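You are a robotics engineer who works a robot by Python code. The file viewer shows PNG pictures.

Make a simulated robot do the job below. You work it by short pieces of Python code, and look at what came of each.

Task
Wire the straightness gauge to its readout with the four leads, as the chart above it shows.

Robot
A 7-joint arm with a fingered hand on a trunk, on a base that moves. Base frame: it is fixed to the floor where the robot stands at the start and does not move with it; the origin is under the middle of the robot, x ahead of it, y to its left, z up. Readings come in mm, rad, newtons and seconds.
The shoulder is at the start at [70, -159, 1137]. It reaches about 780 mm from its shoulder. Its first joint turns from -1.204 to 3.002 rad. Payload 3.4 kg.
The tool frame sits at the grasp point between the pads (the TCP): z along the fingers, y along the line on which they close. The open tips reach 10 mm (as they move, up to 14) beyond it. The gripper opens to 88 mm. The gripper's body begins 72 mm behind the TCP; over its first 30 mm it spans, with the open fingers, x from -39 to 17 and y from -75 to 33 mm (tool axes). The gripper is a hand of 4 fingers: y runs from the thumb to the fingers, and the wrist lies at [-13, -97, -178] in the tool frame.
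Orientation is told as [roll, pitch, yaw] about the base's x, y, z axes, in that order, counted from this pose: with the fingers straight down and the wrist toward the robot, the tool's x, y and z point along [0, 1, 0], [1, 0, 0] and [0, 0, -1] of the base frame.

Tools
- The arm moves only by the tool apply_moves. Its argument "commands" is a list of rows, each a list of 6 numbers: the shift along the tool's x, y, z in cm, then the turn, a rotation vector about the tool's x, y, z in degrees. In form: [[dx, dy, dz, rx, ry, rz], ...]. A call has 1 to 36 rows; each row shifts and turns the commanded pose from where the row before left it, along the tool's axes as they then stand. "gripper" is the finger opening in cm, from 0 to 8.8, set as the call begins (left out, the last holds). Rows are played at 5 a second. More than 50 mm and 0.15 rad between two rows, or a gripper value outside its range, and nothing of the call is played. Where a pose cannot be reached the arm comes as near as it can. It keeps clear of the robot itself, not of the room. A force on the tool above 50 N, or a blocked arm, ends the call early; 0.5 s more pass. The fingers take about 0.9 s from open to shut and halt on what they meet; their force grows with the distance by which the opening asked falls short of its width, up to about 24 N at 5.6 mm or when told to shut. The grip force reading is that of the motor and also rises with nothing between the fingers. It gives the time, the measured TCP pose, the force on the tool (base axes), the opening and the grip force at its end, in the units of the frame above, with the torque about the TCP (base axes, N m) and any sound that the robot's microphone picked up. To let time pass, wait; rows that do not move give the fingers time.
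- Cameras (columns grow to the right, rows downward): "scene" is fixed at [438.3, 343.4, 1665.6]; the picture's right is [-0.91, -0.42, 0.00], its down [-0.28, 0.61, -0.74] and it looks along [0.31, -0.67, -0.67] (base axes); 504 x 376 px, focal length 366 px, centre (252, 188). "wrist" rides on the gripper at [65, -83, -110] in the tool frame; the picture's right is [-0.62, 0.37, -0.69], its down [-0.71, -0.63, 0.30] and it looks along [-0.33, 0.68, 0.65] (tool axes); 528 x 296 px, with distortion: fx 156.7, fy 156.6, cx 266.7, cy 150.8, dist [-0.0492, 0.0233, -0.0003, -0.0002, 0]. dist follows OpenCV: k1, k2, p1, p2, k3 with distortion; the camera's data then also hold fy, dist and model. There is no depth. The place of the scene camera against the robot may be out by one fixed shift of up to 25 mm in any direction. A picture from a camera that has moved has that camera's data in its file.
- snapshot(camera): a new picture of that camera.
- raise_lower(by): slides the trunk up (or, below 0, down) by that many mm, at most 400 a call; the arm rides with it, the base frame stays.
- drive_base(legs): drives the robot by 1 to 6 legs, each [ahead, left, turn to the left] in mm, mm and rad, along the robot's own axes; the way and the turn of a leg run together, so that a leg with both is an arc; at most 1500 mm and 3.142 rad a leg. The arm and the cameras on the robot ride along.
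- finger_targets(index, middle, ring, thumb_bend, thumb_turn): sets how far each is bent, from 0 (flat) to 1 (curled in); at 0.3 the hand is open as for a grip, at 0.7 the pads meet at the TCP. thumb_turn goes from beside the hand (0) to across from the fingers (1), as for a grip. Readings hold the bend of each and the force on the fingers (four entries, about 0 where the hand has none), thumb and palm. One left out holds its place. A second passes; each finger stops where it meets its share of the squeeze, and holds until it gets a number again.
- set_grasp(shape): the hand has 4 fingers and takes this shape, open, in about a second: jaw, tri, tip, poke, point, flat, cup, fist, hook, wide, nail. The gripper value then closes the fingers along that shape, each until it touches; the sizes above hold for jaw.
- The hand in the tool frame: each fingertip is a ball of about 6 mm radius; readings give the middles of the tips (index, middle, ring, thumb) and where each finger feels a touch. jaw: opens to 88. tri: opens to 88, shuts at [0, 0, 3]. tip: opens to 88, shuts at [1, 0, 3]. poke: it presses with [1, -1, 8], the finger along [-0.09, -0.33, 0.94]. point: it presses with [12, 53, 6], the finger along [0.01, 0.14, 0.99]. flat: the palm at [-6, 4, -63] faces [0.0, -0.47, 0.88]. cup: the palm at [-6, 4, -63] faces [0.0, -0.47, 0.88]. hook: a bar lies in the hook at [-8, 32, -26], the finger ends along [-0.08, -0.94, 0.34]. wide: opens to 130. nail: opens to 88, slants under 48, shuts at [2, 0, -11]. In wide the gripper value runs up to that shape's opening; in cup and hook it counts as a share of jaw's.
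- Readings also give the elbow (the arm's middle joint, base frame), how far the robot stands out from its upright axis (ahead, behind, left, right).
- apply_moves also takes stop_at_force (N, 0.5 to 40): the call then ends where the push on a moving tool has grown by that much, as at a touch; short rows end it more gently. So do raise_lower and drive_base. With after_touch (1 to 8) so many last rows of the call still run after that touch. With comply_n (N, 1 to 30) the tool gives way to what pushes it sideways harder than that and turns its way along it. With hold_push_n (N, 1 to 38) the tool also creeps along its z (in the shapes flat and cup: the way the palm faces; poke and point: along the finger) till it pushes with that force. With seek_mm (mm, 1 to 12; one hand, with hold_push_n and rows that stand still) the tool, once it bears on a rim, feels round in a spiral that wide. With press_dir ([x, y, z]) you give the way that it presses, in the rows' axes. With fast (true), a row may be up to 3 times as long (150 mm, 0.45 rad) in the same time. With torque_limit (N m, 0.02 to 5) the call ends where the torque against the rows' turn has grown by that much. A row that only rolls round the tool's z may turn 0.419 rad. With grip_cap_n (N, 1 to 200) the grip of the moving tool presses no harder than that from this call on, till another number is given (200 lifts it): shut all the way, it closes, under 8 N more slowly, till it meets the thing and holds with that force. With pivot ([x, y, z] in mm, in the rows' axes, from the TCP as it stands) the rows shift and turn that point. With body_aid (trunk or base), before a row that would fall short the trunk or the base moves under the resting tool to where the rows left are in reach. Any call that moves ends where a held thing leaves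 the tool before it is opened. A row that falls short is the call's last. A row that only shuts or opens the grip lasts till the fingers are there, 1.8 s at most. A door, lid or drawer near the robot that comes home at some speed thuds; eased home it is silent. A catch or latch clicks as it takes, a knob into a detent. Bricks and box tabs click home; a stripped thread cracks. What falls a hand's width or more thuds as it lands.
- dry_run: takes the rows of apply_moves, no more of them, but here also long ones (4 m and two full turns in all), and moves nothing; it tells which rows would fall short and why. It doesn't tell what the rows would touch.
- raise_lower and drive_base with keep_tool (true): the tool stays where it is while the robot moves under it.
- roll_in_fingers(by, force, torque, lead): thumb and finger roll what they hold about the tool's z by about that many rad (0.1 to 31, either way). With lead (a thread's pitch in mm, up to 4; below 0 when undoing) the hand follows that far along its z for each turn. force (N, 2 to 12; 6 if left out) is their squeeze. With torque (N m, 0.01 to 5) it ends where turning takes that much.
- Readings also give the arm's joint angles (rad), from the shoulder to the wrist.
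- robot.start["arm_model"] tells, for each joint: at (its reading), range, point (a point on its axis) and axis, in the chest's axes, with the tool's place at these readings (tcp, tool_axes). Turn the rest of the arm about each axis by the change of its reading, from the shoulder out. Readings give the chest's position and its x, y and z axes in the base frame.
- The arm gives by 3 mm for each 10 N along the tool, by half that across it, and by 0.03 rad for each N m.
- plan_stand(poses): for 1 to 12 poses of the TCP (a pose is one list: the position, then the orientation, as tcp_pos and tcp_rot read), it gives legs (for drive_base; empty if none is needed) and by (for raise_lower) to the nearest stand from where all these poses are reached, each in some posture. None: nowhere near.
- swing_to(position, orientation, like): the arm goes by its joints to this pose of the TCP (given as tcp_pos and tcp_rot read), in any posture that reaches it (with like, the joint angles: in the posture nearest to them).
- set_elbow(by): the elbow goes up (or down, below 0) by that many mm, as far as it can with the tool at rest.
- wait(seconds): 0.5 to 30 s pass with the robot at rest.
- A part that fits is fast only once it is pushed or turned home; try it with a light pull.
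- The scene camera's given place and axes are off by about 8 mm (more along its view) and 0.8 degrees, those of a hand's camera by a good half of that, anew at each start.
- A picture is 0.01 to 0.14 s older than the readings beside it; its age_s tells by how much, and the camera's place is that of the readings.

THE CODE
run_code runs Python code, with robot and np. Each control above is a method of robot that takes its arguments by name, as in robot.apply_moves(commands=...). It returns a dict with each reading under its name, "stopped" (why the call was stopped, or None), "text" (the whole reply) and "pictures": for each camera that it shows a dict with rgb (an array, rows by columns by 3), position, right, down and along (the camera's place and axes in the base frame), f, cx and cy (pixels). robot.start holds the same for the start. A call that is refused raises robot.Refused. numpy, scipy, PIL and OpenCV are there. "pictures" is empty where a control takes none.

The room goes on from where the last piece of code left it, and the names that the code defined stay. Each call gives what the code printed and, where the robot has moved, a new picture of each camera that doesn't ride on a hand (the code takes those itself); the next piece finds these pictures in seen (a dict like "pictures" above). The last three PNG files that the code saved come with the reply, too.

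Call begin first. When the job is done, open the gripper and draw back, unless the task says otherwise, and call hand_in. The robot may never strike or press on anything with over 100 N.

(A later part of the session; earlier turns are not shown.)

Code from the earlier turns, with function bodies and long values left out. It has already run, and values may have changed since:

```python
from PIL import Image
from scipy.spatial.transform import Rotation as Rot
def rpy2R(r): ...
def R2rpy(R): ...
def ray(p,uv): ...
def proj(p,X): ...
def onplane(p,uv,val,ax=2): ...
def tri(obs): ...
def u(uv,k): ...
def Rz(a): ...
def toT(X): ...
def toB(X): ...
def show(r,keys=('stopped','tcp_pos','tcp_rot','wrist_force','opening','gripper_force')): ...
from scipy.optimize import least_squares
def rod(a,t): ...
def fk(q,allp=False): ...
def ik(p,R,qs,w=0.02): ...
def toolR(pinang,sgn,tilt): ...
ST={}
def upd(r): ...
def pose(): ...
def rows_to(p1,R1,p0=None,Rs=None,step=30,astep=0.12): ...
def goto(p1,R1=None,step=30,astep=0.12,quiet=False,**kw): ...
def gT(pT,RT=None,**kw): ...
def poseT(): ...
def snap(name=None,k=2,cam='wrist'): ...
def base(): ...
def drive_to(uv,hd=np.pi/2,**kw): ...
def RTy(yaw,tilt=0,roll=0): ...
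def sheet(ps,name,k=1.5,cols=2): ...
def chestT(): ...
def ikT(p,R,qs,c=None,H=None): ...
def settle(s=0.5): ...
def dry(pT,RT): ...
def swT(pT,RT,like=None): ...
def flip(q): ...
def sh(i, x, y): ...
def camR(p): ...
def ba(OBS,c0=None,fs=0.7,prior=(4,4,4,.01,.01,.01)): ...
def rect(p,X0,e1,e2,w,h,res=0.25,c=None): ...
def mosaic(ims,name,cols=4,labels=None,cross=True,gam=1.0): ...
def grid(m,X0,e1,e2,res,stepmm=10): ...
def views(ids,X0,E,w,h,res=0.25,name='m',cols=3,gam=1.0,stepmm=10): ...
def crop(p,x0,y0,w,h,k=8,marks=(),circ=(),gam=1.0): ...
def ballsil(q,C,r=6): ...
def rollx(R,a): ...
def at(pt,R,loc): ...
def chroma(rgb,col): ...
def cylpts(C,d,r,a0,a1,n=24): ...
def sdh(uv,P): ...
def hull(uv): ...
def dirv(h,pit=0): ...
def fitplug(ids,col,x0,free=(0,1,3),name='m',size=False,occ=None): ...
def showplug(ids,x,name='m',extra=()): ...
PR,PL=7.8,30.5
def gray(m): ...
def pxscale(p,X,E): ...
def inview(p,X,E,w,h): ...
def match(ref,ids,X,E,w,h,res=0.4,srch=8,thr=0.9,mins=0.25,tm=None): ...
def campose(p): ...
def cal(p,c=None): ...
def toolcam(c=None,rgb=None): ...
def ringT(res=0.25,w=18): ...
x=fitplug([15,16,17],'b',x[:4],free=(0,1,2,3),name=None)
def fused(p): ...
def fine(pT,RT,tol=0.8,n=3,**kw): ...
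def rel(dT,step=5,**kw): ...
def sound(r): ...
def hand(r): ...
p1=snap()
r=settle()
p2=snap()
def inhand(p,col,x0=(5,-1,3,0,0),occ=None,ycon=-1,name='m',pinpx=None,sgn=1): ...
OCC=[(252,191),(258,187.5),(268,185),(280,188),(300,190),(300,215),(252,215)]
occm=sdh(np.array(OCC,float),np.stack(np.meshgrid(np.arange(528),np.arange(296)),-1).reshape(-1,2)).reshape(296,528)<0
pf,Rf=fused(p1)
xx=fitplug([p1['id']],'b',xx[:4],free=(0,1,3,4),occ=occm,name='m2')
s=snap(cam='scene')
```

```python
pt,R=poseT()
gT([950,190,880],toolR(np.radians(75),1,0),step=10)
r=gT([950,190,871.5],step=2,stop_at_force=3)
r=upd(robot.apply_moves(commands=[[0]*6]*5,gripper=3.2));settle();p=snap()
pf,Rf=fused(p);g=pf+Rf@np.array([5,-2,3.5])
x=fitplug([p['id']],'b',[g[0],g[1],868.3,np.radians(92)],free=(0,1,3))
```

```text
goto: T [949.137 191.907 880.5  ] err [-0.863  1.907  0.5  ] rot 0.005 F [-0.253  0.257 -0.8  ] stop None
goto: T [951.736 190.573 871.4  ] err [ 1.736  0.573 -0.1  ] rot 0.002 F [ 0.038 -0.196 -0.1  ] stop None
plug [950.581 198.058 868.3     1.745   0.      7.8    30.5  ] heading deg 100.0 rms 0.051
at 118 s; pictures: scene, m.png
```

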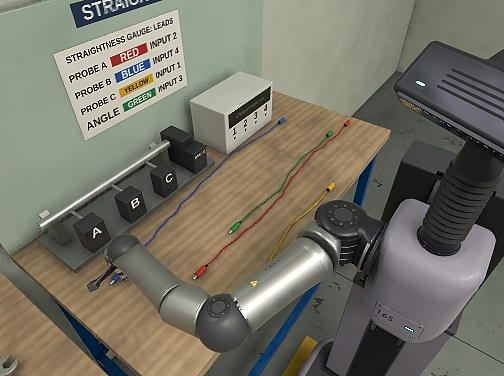

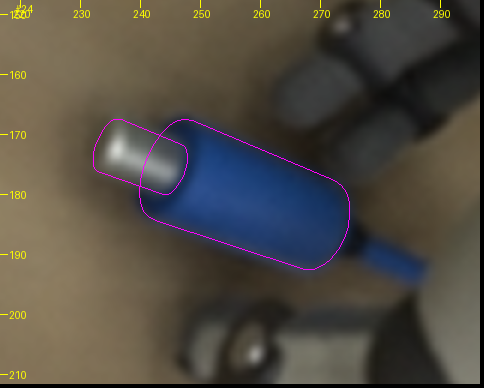

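```python
rel([0,0,18],step=6)
Rg=toolR(x[3],1,0);pg=x[:3]-1*dirv(x[3]);pg[2]=871.8
gT(pg+[0,0,18],Rg)
gT(pg+[0,0,2],Rg,step=4,stop_at_force=3)
p=fine(pg,Rg)
r=upd(robot.apply_moves(commands=[[0]*6]*6,gripper=0,grip_cap_n=14));hand(r);print(r.get('touch'));p1=snap()
xx=fitplug([p1['id']],'b',x[:4],free=(0,1,3),occ=occm,name='m1')
pf,Rf=fused(p1);print(Rf.T@(xx[:3]-pf),Rf.T@dirv(xx[3]))
```

```text
rel [952.253 188.942 888.4  ] F [-0.019  0.098  0.3  ] None []
goto: T [949.889 198.059 890.9  ] err [-0.866  0.986  1.1  ] rot 0.003 F [-0.544  0.71   0.   ] stop None
goto: T [950.841 196.817 872.6  ] err [ 0.086 -0.257 -1.2  ] rot 0.007 F [ 0.419  0.997 -0.2  ] stop None
fine [950.649 198.082 871.347] err [-0.106  1.008 -0.453] 0.004 pic 27
open 10.0 gf 14.2 ff [6.1, 7.1, 0.0, 0.0, 13.2, 0.0] tips [[8.3, 11.2, 2.1], [-6.9, 10.3, 2.9], [-20.7, -5.5, -52.5], [0.0, -12.1, 2.4]] F [ 0.121  0.431 -0.4  ] None
[[7.8, 6.8, 2.7], [-6.7, 7.4, 2.8], None, [-1.2, -8.9, 3.1]]
plug [949.762 196.868 868.3     1.701   0.      7.8    30.5  ] heading deg 97.5 rms 0.074
[-1.043 -1.087  2.954] [0.999 0.045 0.003]
at 126 s; pictures: scene, m1.png
```

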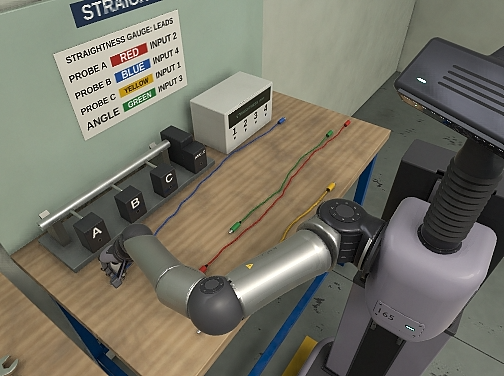

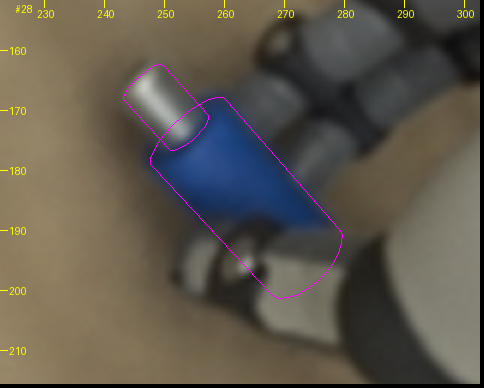

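```python
def path(wps,step=25,astep=0.12,check=True,**kw):
    p0,R0_=poseT();rows=[]
    for p1,R1 in wps:
        R1=R0_ if R1 is None else R1
        rows+=rows_to(np.array(p1,float),R1,p0,R0_,step=step,astep=astep);p0,R0_=np.array(p1,float),R1
    for i in range(0,len(rows),36):
        if check:
            t=robot.dry_run(commands=rows[i:i+36])['text'].split('\n')[0]
            if not t.startswith('every'): print('DRY',t);return None
        r=upd(robot.apply_moves(commands=rows[i:i+36],**kw))
        if r['stopped']: break
    p,R=poseT();print('path',p,'err',p-p0,'%.3f'%np.linalg.norm(Rot.from_matrix(R.T@R0_).as_rotvec()),'F',toT(r['wrist_force']),'q',r['joint angles'],'elbow',toT(r['elbow']),r['stopped']);return r
rel([0,0,40],step=8)
SB=np.array([1046.5,36.4,909.8])
r=path([([915,150,925],toolR(np.radians(70),1,0)),([900,70,925],toolR(np.radians(25),1,0)),([940,37,915],toolR(np.radians(0),1,0))],step=15)
settle();hand(ST);p=snap('w',3)
h,tip,d=inhand(p,'b',x0=(-1,-1,3,0.04,0),occ=OCC)
```

```text
rel [949.719 198.943 910.6  ] F [-0.174  0.374 -0.1  ] None []
path [941.381  34.204 916.7  ] err [ 1.381 -2.796  1.7  ] 0.006 F [ 0.193 -0.472 -0.2  ] q [1.44, 0.436, -1.527, 1.428, 1.063, -1.389, 1.33] elbow [ 639.246  194.63  1102.   ] None
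open 9.7 gf 14.0 ff [5.6, 7.4, 0.1, 0.1, 13.1, 0.0] tips [[7.3, 10.2, 3.6], [-7.0, 10.1, 3.3], [-20.7, -2.9, -55.3], [0.1, -12.7, 2.0]] F [-0.555 -0.82   0.8  ] None
inhand c [-1.579 -1.241  2.297] yaw 11.3 pitch 7.7 tip [23.927  3.859  5.828] sd [0.216 0.3   0.385 0.026 0.03 ]
at 132 s; pictures: scene, w.png, m.png
```

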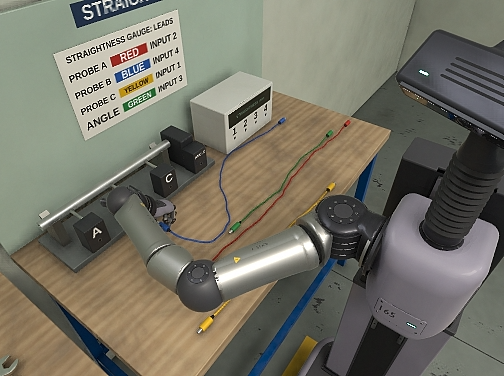

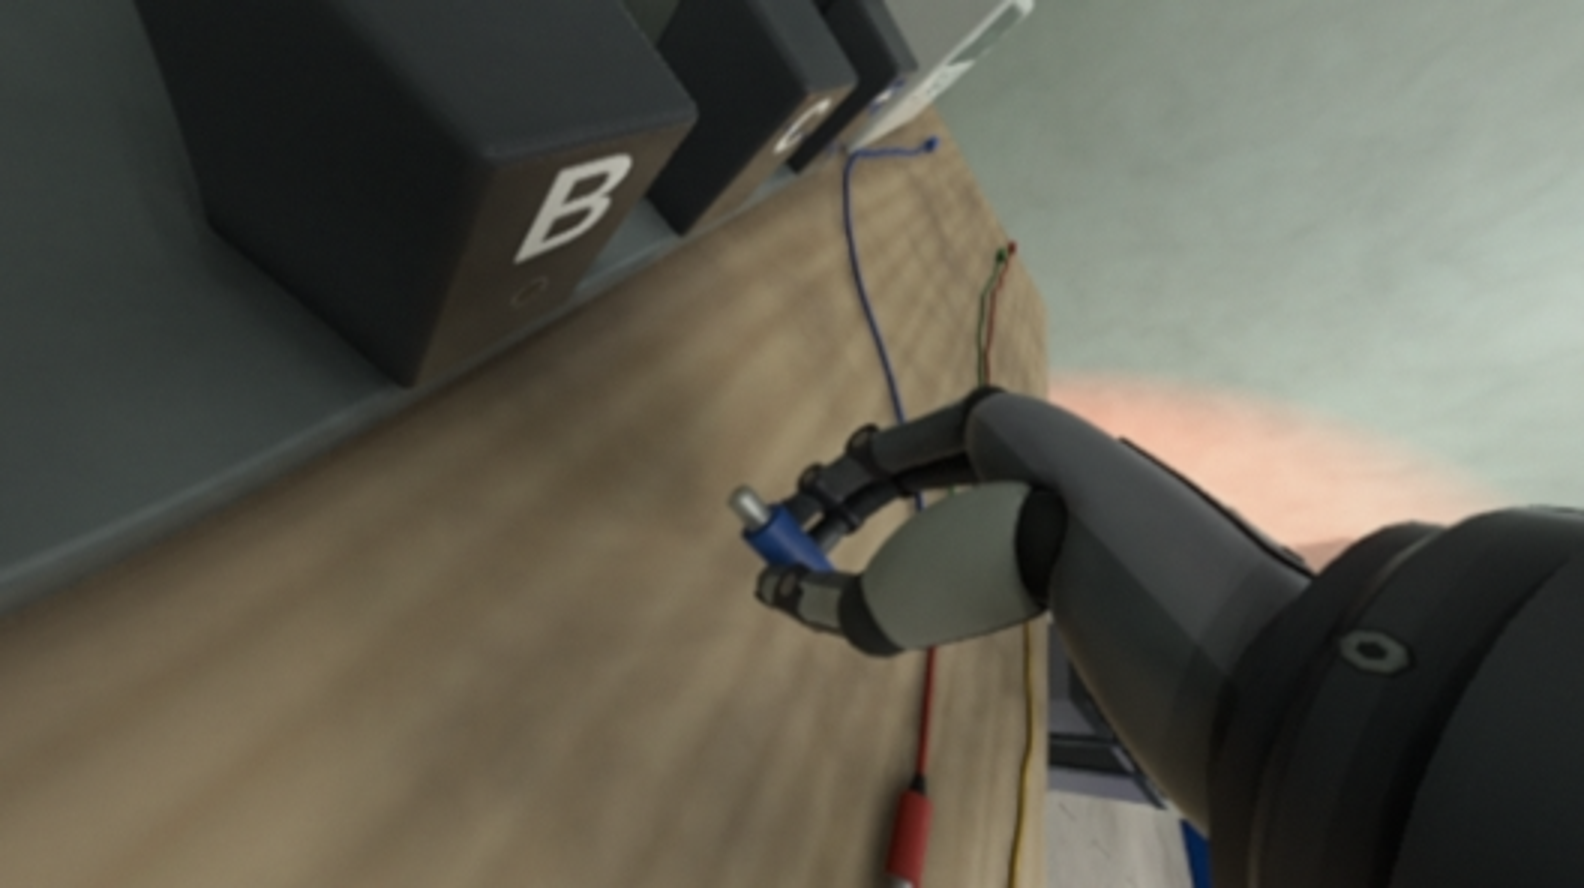

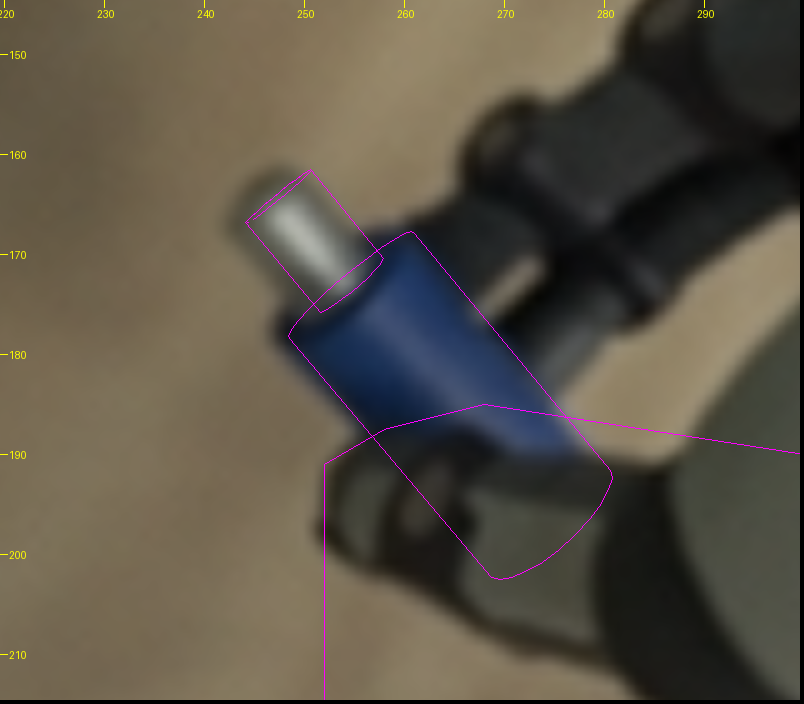

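```python
tc=toolcam();print(onplane(tc,(246.3,165.3),-0.3,1), proj(tc,[25.5,0,3]))
TIP=np.array([26,-0.3,3.0]);Ri=toolR(np.radians(1.0),1,0)
r=path([(at(SB-[25,0,0],Ri,TIP),Ri)],step=10,stop_at_force=5)
p=fine(at(SB-[8,0,0],Ri,TIP),Ri,tol=0.6,n=4);print(ST['joint angles'])
Image.fromarray(p['rgb']).resize((1584,888),Image.BICUBIC).save('w.png')
```

```text
[25.407 -0.3    2.786] [246.242 165.068]
path [995.463  38.393 910.9  ] err [-0.046  2.747 -1.9  ] 0.007 F [ 0.959 -0.223  0.5  ] q [1.403, 0.644, -1.529, 1.086, 1.077, -1.452, 1.438] elbow [ 687.599  153.42  1098.6  ] None
fine [1012.721   35.641  912.624] err [ 0.212 -0.006 -0.176] 0.007 pic 32
[1.408, 0.733, -1.524, 0.951, 1.068, -1.47, 1.47]
at 139 s; pictures: scene, w.png
```

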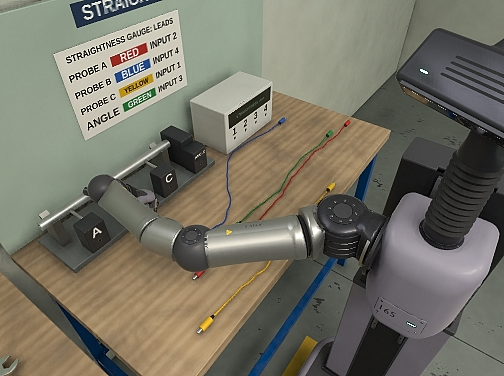

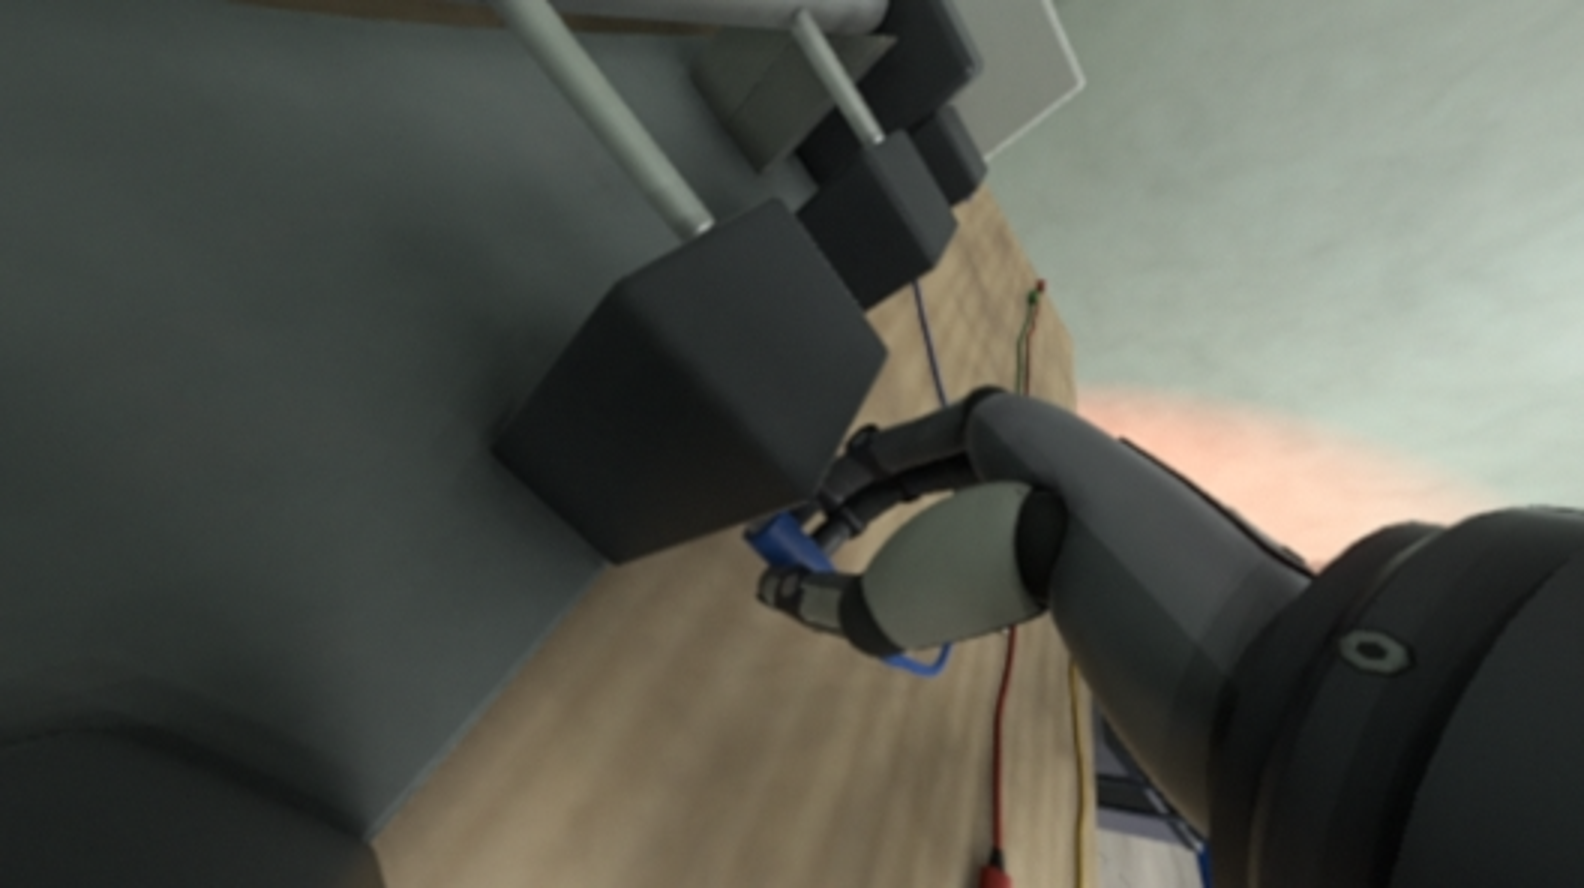

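```python
r=rel([18,0,0],step=1,stop_at_force=3);print(r['text'])
r=settle();hand(r);print(toT(r['mean force']),r['moment']);p=snap();print(fused(p)[0])
mosaic([crop(p,220,135,90,85,7)],'m',cross=False)
```

```text
rel [1023.413   36.029  913.3  ] F [-2.055  0.623 -0.5  ] stopped in row 13: the force on the tool changed by as much as was asked; the commanded pose now lies on the r []
t: 141.7
tcp_pos: [1011.8, -157.9, 913.3]
tcp_rot: [-0.002, 0.005, -1.739]
wrist_force: [-1.9, 1.0, -0.5]
moment: [-0.01, 0.01, -0.02]
opening: 10.2
gripper_force: 13.7
shape: tri
bend: [0.66, 0.66, 1.0, 0.65, 1.0]
finger forces: [5.4, 8.4, 0.0, 0.0, 14.2, 0.0]
fingertips: [[7.3, 10.2, 3.6], [-8.3, 9.4, 3.6], [-20.7, -2.9, -55.3], [-1.2, -12.8, 1.5]]
touch: [[7.3, 7.5, 3.4], [-8.7, 6.9, 3.0], -, [-0.9, -9.6, 2.1]]
joint angles: [1.407, 0.791, -1.518, 0.85, 1.061, -1.489, 1.508]
elbow: [723.4, -11.4, 1105.0]
joints allow a turn about the tool's z of: [0.175, -3.316]
trunk travel left (down, up): [-757.0, 83.0]
robot x, y, heading: [307.0, -177.9, 1.373]
stands out: [316.0, 259.0, 266.0, 770.0]
chest position: [308.0, -178.0, 1134.0]
chest axes: [[0.1926, 0.9813, -0.0003], [-0.9813, 0.1926, 0.002], [0.002, -0.0001, 1.0]]
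stopped in row 13: the force on the tool changed by as much as was asked; the commanded pose now lies on the row's line, as far along as the tool got
open 10.2 gf 14.5 ff [5.5, 8.3, 0.1, 0.0, 14.0, 0.0] tips [[7.3, 10.2, 3.6], [-8.3, 9.4, 3.6], [-20.7, -2.9, -55.3], [-1.2, -12.8, 1.5]] F [-1.447  0.638 -0.4  ] None
[-0.956 -0.062 -1.04 ] [0.02, -0.01, 0.03]
[1023.099   35.514  912.815]
at 142 s; pictures: scene, m.png
```

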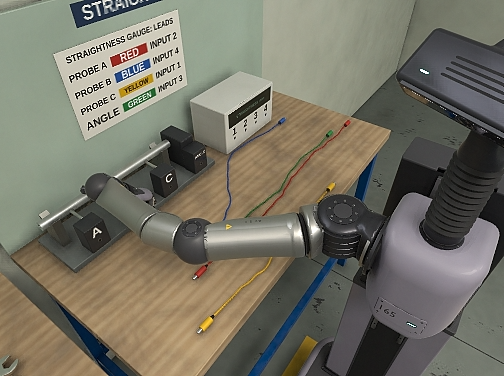

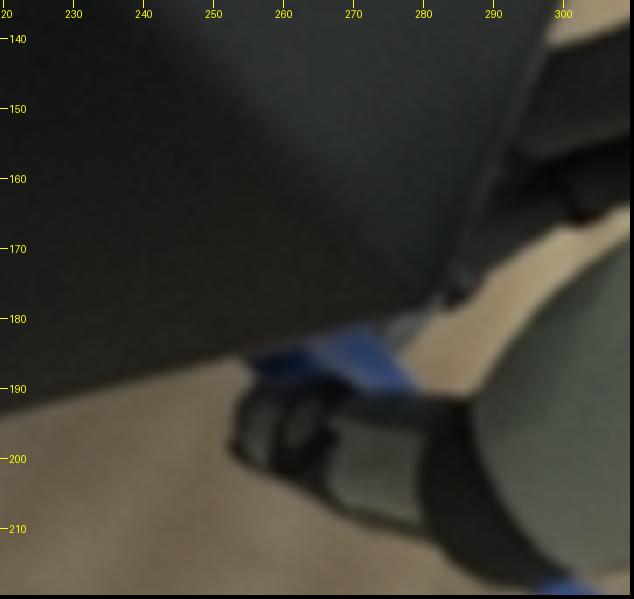

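```python
def st(tag=''):
    r=settle(0.6);p=snap();pf,Rf=fused(p);ft=np.array(r['fingertips'])
    print(tag,'P',np.round(pf,1),'F',np.round(toT(r['mean force']),1),'tips',ft[[0,1,3]].tolist(),'ff',[r['finger forces'][i] for i in (0,1,4)],sound(r));return p
rel([0,0,-1]);st()
for i in range(3):
    r=rel([1.5,0,0],step=0.75,stop_at_force=6);p=st()
    if r['stopped']: break
```

```text
rel [1022.468   35.644  912.2  ] F [-1.329  0.559  1.4  ] None []
 P [1022.7   35.1  911.9] F [-1.5  0.6  0.3] tips [[7.3, 10.2, 3.6], [-8.3, 9.4, 3.6], [-1.1, -13.1, 2.3]] ff [5.5, 7.9, 14.3] []
rel [1022.744   35.799  912.2  ] F [-2.863  0.06  -0.9  ] None []
 P [1022.9   35.3  912.1] F [-3.3 -0.  -0.3] tips [[7.3, 10.2, 3.6], [-8.3, 9.4, 3.6], [-1.1, -13.1, 2.3]] ff [5.9, 7.9, 13.8] []
rel [1022.978   35.64   912.6  ] F [-3.939  0.363  0.6  ] None []
 P [1023.2   35.5  912.7] F [-4.6  0.2 -0.2] tips [[7.3, 10.2, 3.6], [-8.3, 9.4, 3.6], [-1.1, -13.1, 2.3]] ff [5.5, 7.9, 13.8] []
rel [1025.445   34.994  912.8  ] F [-4.389  0.582  0.2  ] None []
 P [1025.4   35.4  912.7] F [-4.6  0.3  0.1] tips [[7.3, 10.2, 3.6], [-8.3, 9.4, 3.6], [-0.8, -13.3, 1.4]] ff [5.5, 7.8, 13.7] []
at 147 s; pictures: scene
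```

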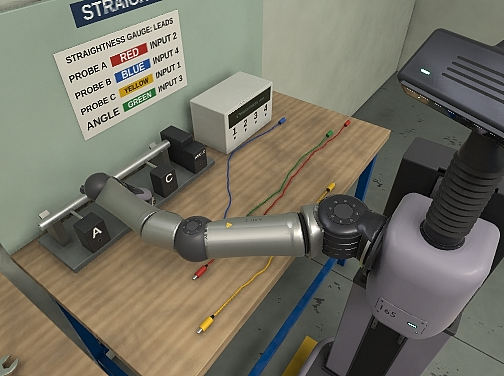

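```python
ps=[p]
for i in range(7):
    r=rel([1.5,0,0],step=0.75,stop_at_force=6);p=st();ps.append(p)
    if r['stopped'] or toT(ST['mean force'])[0]<-11: break
mosaic([crop(q,235,160,80,70,5) for q in ps],'m',cross=False)
```

```text
rel [1025.698   34.737  912.9  ] F [-5.208  1.137 -0.2  ] None []
 P [1025.7   35.1  912.8] F [-5.4  0.5  0.2] tips [[7.3, 10.2, 3.6], [-8.3, 9.4, 3.6], [-0.8, -13.3, 1.4]] ff [5.3, 8.0, 13.9] []
rel [1027.05   34.59  913.7 ] F [-7.41   0.408 -1.4  ] None []
 P [1026.9   35.   913.1] F [-8.5 -0.1  0.1] tips [[7.3, 10.2, 3.6], [-8.3, 9.4, 3.6], [-0.8, -13.3, 1.4]] ff [6.0, 7.6, 13.7] []
rel [1028.228   34.817  912.1  ] F [-9.235  0.362 -0.5  ] None []
 P [1027.4   34.4  912.1] F [-9.3  0.5 -0. ] tips [[6.3, 9.4, 3.0], [-8.3, 9.4, 3.6], [-0.8, -13.3, 1.4]] ff [6.0, 7.5, 13.7] []
rel [1028.625   35.402  912.4  ] F [-11.301  -0.544   0.2  ] None []
 P [1028.4   34.3  912.7] F [-11.2  -0.1  -0. ] tips [[6.3, 9.4, 3.0], [-8.3, 9.4, 3.6], [-0.8, -13.3, 1.4]] ff [6.1, 7.5, 13.5] []
at 153 s; pictures: scene, m.png
```

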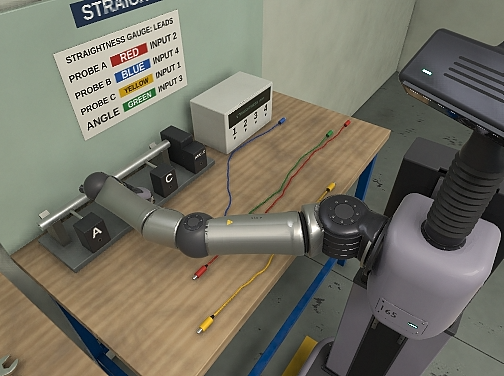

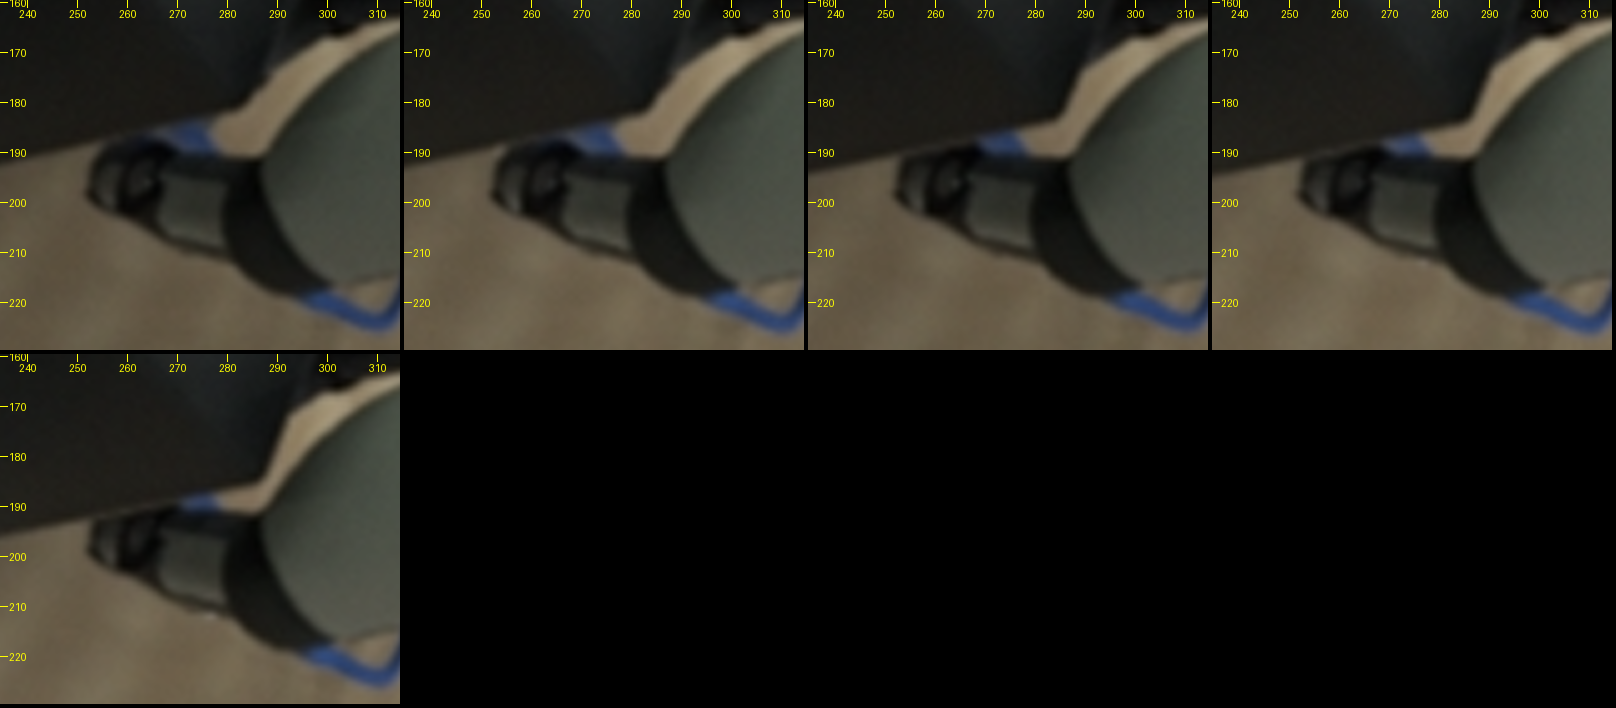

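```python
ps=[p]
for i in range(6):
    r=rel([1.5,0,0],step=0.75,stop_at_force=6);p=st();ps.append(p)
    if r['stopped'] or toT(ST['mean force'])[0]<-18: break
print(r['text'])
mosaic([crop(q,235,160,80,70,5) for q in ps],'m',cross=False)
```

```text
rel [1030.457   36.467  912.7  ] F [-11.048  -0.801  -0.5  ] None []
 P [1030.8   35.9  912.4] F [-11.5  -0.1  -0.7] tips [[6.3, 9.4, 3.0], [-8.3, 9.4, 3.6], [-0.8, -13.3, 1.4]] ff [8.9, 7.5, 13.5] []
rel [1030.793   36.837  912.5  ] F [-14.164  -0.484  -0.7  ] None ['heard: snap']
 P [1031.1   36.3  912.3] F [-12.5  -0.1   0.3] tips [[7.3, 9.5, 3.0], [-8.3, 9.4, 3.6], [-0.1, -12.5, 1.9]] ff [10.0, 7.4, 13.8] []
rel [1032.825   35.802  911.3  ] F [-15.399  -0.416  -1.   ] None []
 P [1032.6   35.4  912.7] F [-15.9   0.2  -0.1] tips [[7.5, 10.1, 2.6], [-8.3, 9.4, 3.6], [-0.1, -12.5, 1.9]] ff [12.7, 7.4, 13.7] []
rel [1032.413   35.825  913.2  ] F [-17.574  -0.223   0.6  ] None []
 P [1032.1   36.1  912.8] F [-17.5  -0.5   0.9] tips [[7.5, 10.1, 2.6], [-8.8, 10.2, 4.5], [-1.4, -13.1, 2.0]] ff [17.7, 7.0, 13.4] []
rel [1032.334   35.708  913.2  ] F [-12.928  -0.552   2.3  ] stopped in row 2: the force on the tool changed by as much as was asked; the commanded pose now lies on the ro []
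 P [1031.8   36.1  912.9] F [-13.5   0.    0.9] tips [[7.5, 10.1, 2.6], [-8.8, 10.2, 4.5], [-1.9, -12.9, 2.4]] ff [16.8, 7.0, 13.4] []
t: 159.6
tcp_pos: [1020.5, -159.9, 913.2]
tcp_rot: [0.007, 0.001, -1.758]
wrist_force: [-12.8, 1.9, 2.3]
moment: [-0.05, -0.34, -0.22]
opening: 9.6
gripper_force: 14.6
shape: tri
bend: [0.66, 0.66, 1.0, 0.65, 1.0]
finger forces: [14.1, 7.2, 0.1, 0.0, 13.6, 0.1]
fingertips: [[7.5, 10.1, 2.6], [-8.8, 10.2, 4.5], [-20.7, -2.9, -55.3], [-1.4, -13.1, 2.0]]
touch: [[15.5, 25.2, -37.5], [-8.8, 7.5, 3.5], -, [-1.6, -8.5, 3.8]]
joint angles: [1.398, 0.874, -1.506, 0.696, 1.049, -1.527, 1.59]
elbow: [733.7, -31.8, 1103.9]
joints allow a turn about the tool's z of: [0.0, -3.316]
trunk travel left (down, up): [-757.0, 83.0]
robot x, y, heading: [307.1, -177.9, 1.373]
stands out: [305.0, 259.0, 266.0, 780.0]
chest position: [304.9, -178.0, 1134.4]
chest axes: [[0.1927, 0.9813, -0.0001], [-0.9813, 0.1927, -0.0008], [-0.0008, 0.0002, 1.0]]
stopped in row 2: the force on the tool changed by as much as was asked; the commanded pose now lies on the row's line, as far along as the tool got
at 160 s; pictures: scene, m.png
```

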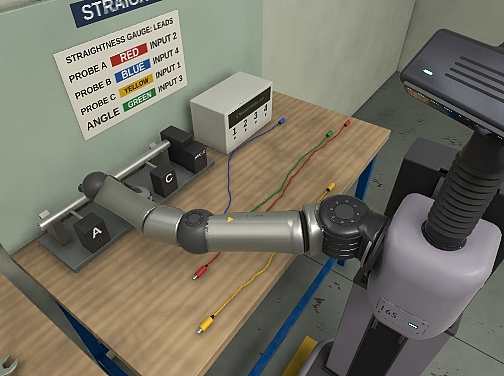

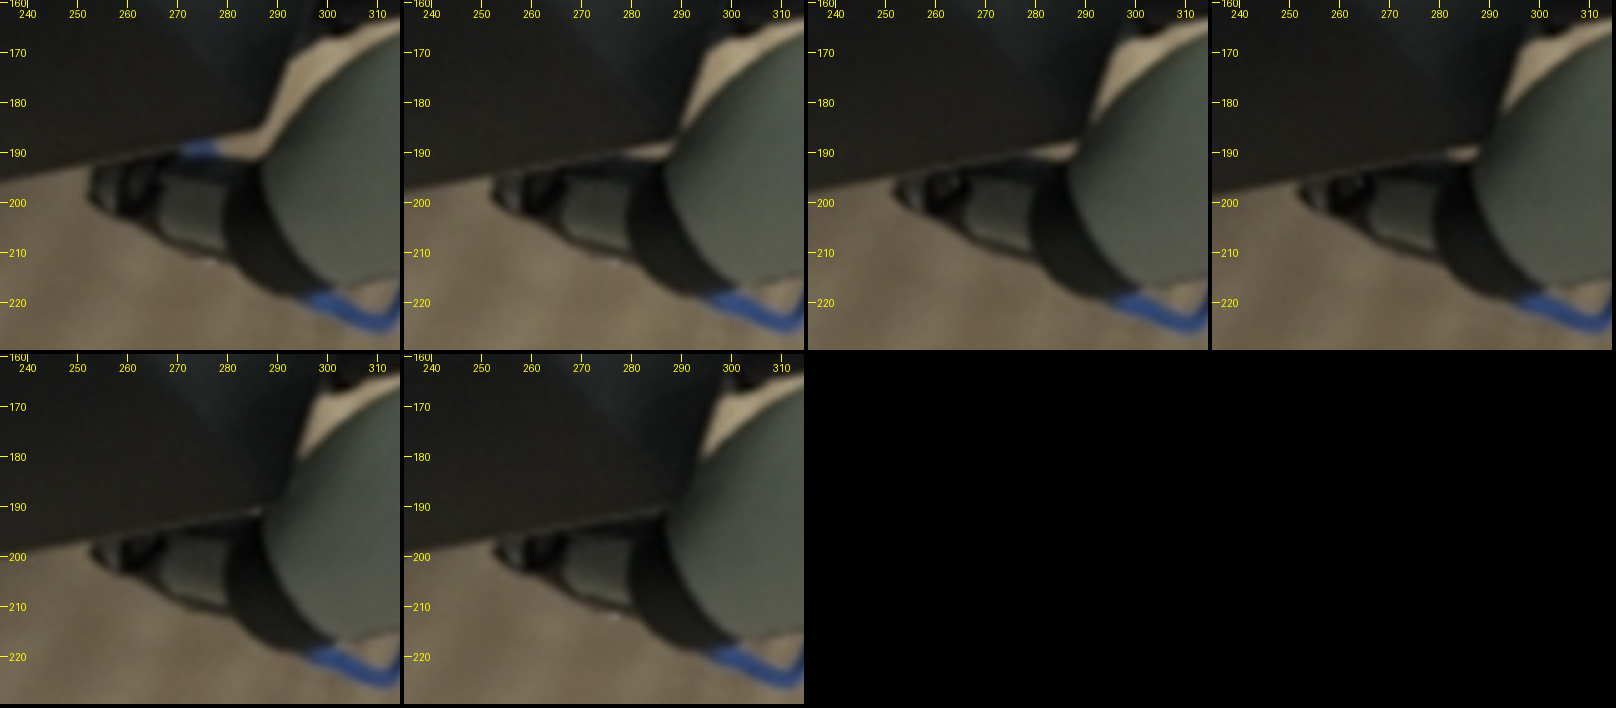

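```python
for i in range(10):
    r=rel([-1.5,0,0],step=0.75);p=st()
    if toT(ST['mean force'])[0]>3: break
```

```text
rel [1031.941   35.632  913.2  ] F [-9.087 -0.933  0.3  ] None []
 P [1031.3   34.9  912.6] F [-9.  -0.3  0.6] tips [[7.5, 10.1, 2.6], [-8.8, 10.2, 4.5], [-1.9, -12.9, 2.4]] ff [13.9, 7.3, 14.1] []
rel [1031.748   36.105  912.1  ] F [-5.767 -0.193  2.   ] None []
 P [1031.    35.1  912.1] F [-5.4  0.3  1.6] tips [[7.5, 10.1, 2.6], [-7.5, 10.7, 3.9], [-1.9, -12.9, 2.4]] ff [12.3, 7.2, 14.3] []
rel [1031.337   36.127  912.2  ] F [-2.123 -0.612  0.1  ] None []
 P [1030.8   35.2  912.6] F [-1.7 -1.  -0.2] tips [[7.5, 10.1, 2.6], [-7.5, 10.7, 3.9], [-1.9, -12.9, 2.4]] ff [11.0, 7.3, 13.4] []
rel [1031.465   34.93   913.6  ] F [ 1.651  0.419 -0.1  ] None []
 P [1030.7   34.6  913.3] F [ 2.  -0.3  0.2] tips [[7.5, 10.1, 2.6], [-7.5, 10.7, 3.9], [-1.9, -12.9, 2.4]] ff [9.5, 6.8, 13.6] []
rel [1030.955   34.934  913.2  ] F [ 5.586 -0.453  1.5  ] None []
 P [1030.7   34.8  912.5] F [ 6.2 -0.3  1.1] tips [[8.2, 10.7, 2.7], [-7.5, 10.7, 3.9], [-1.1, -12.3, 3.1]] ff [8.1, 6.9, 13.7] []
at 167 s; pictures: scene
```

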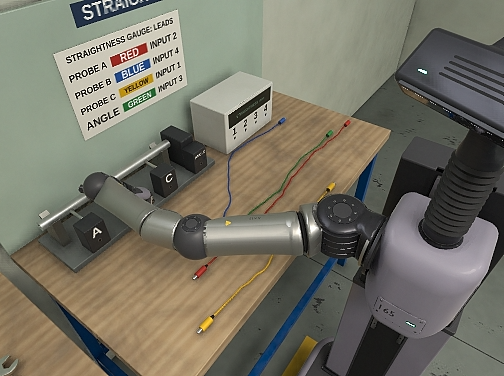

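```python
rel([2,0,0],step=1);st()
r=upd(robot.apply_moves(commands=[[0]*6]*5,gripper=3.6));hand(r);print(sound(r))
rel([-6,0,4],step=2,stop_at_force=4)
rel([-12,0,45],step=5,stop_at_force=4)
r=path([([975,10,965],toolR(np.radians(50),1,np.radians(15)))],step=15);settle();p=snap('w',3)
r=path([([985,-5,960],toolR(np.radians(85),1,np.radians(0)))],step=15);settle();p2=snap()
xb=fitplug([p['id'],p2['id']],'b',[1031,36.4,910,0],free=(0,1,2,3,4))
```

```text
rel [1031.522   34.635  912.6  ] F [ 2.874 -1.178  0.1  ] None []
 P [1030.7   34.7  913.2] F [ 2.  -0.9  0.5] tips [[8.6, 10.8, 2.9], [-7.5, 10.7, 3.9], [-0.7, -12.1, 2.3]] ff [9.7, 7.6, 14.0] []
open 36.2 gf 0.1 ff [0.9, 0.0, 0.0, 0.1, 0.0, 0.0] tips [[7.7, 24.4, 3.9], [-6.8, 24.0, 2.5], [-20.9, -5.7, -46.1], [-0.4, -24.7, 2.9]] F [-0.922  0.026 -0.1  ] None
[]
rel [1024.202   36.69   915.8  ] F [0.869 0.778 0.1  ] None []
rel [1013.113   35.576  960.   ] F [-0.234  0.159  1.5  ] None []
path [975.986   8.883 964.4  ] err [ 0.986 -1.117 -0.6  ] 0.001 F [ 0.136 -0.178  0.6  ] q [1.843, 0.396, -1.494, 1.916, 1.74, -0.686, -0.126] elbow [ 629.962  191.011 1203.4  ] None
path [984.05   -3.924 960.9  ] err [-0.95   1.076  0.9  ] 0.005 F [-0.159 -0.234  0.7  ] q [1.848, 0.525, -1.539, 1.841, 1.897, -0.883, -0.929] elbow [ 661.19   170.541 1201.6  ] None
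plug [1032.312   36.891  910.435    0.04     0.208    7.8     30.5  ] heading deg 2.3 rms 0.097
at 180 s; pictures: scene, w.png, m.png
```

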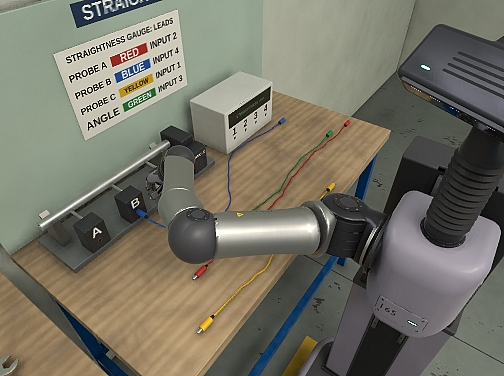

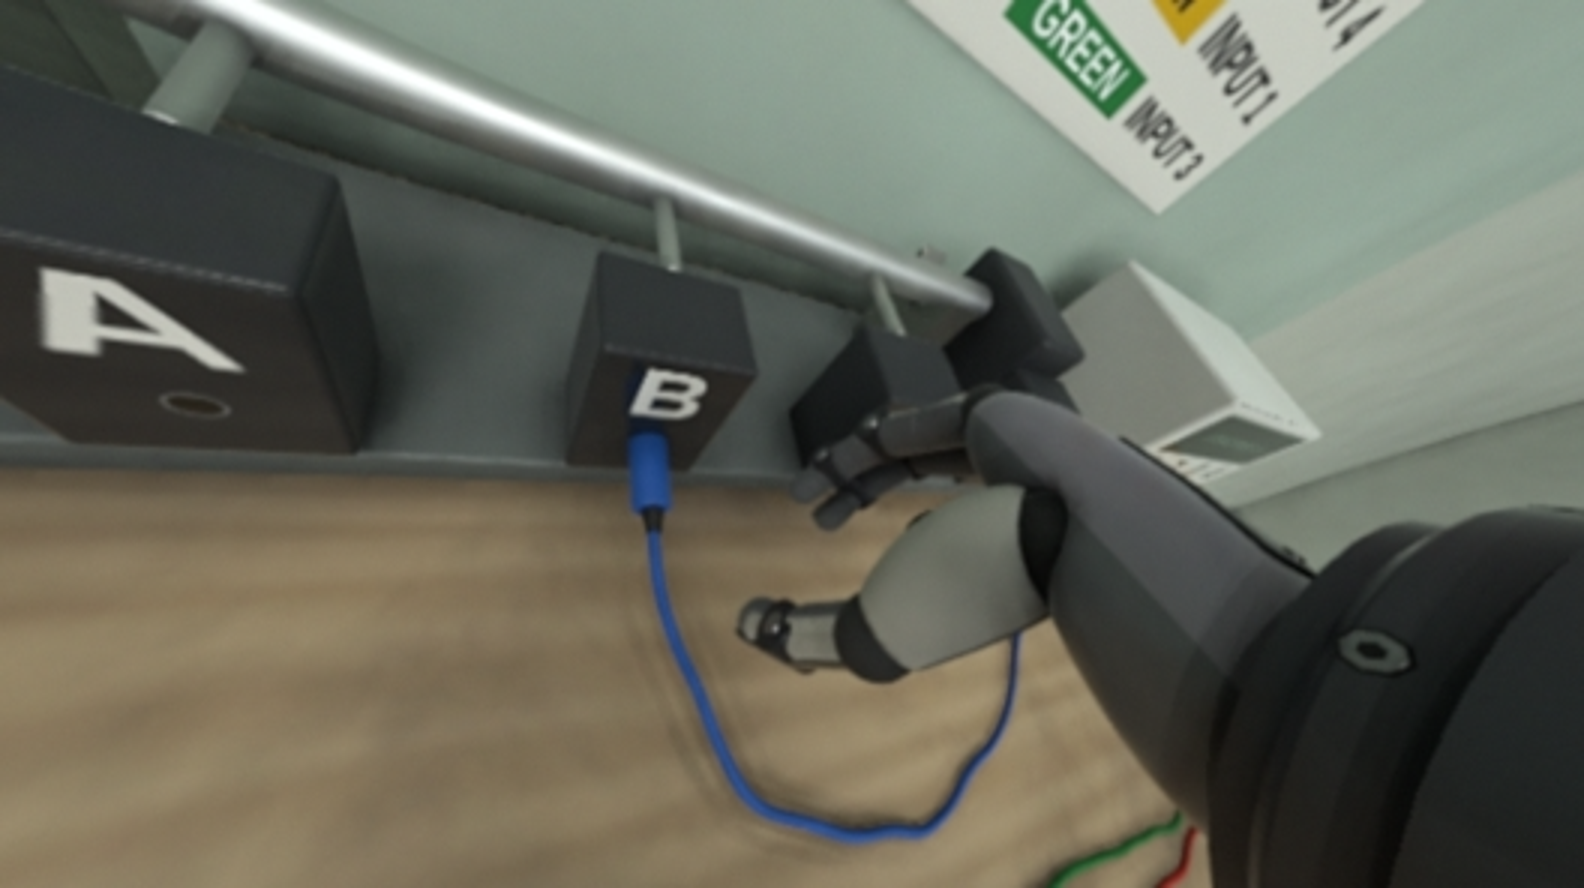

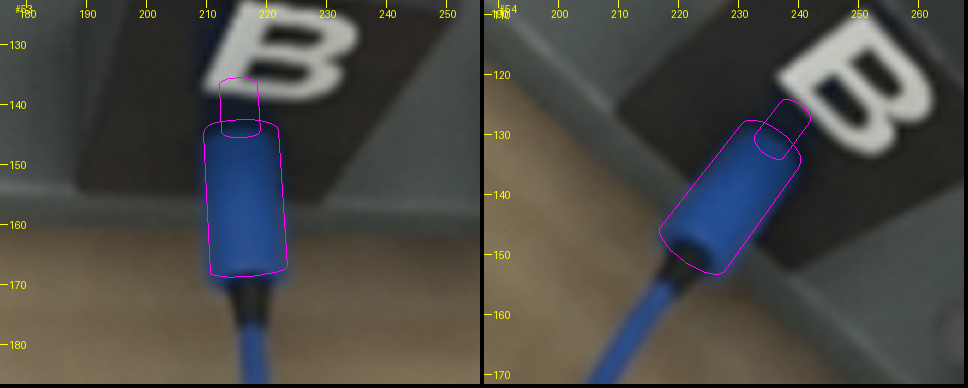

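```python
r=path([([900,0,1060],toolR(-np.pi/2,-1,np.radians(0)))],step=25)
r=drive_to([335,-620]);print(r['stands out'])
settle();ps=[snap()]
print(poseT()[0])
for pT,R in [([930,-430,1000],toolR(np.radians(-90),-1,np.radians(0))),([940,-520,970],toolR(np.radians(-110),-1,np.radians(-15))),([940,-620,970],toolR(np.radians(-110),-1,np.radians(-15))),([940,-720,950],toolR(np.radians(-90),-1,np.radians(-10)))]:
    r=path([(pT,R)])
    if r is None: break
    settle();ps.append(snap())
sheet(ps,'w')
```

```text
path [ 900.73     0.418 1062.2  ] err [0.73  0.418 2.2  ] 0.004 F [-0.918  0.536  0.1  ] q [1.957, 0.257, -1.852, 2.136, 1.7, -1.121, -1.007] elbow [ 591.891  193.058 1245.3  ] None
base (array([ 339.6  , -610.449]), 1.5879999999999999) tcp [ 904.453 -485.422 1060.5  ] stop None
[386.0, 254.0, 266.0, 620.0]
[ 904.849 -487.484 1061.1  ]
path [ 930.252 -431.071  999.3  ] err [ 0.252 -1.071 -0.7  ] 0.004 F [ 0.155 -0.276  0.3  ] q [1.845, 0.229, -1.62, 2.039, 1.819, -0.965, -0.864] elbow [ 587.829 -281.957 1208.6  ] None
path [ 940.938 -521.582  968.7  ] err [ 0.938 -1.582 -1.3  ] 0.005 F [ 0.155 -0.276  0.3  ] q [1.939, 0.485, -1.583, 2.128, 2.077, -0.963, -0.887] elbow [ 652.135 -319.284 1222.7  ] None
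path [ 937.246 -617.811  972.2  ] err [-2.754  2.189  2.2  ] 0.003 F [-1.076  0.302 -0.7  ] q [1.979, 0.784, -1.721, 2.073, 2.103, -1.168, -1.079] elbow [ 713.187 -375.16  1211.4  ] None
path [ 940.064 -719.305  950.4  ] err [0.064 0.695 0.4  ] 0.007 F [ 0.019 -0.098 -0.1  ] q [2.019, 1.237, -1.843, 1.756, 2.122, -1.484, -1.459] elbow [ 770.99  -485.631 1174.   ] None
at 192 s; pictures: scene, w.png
```

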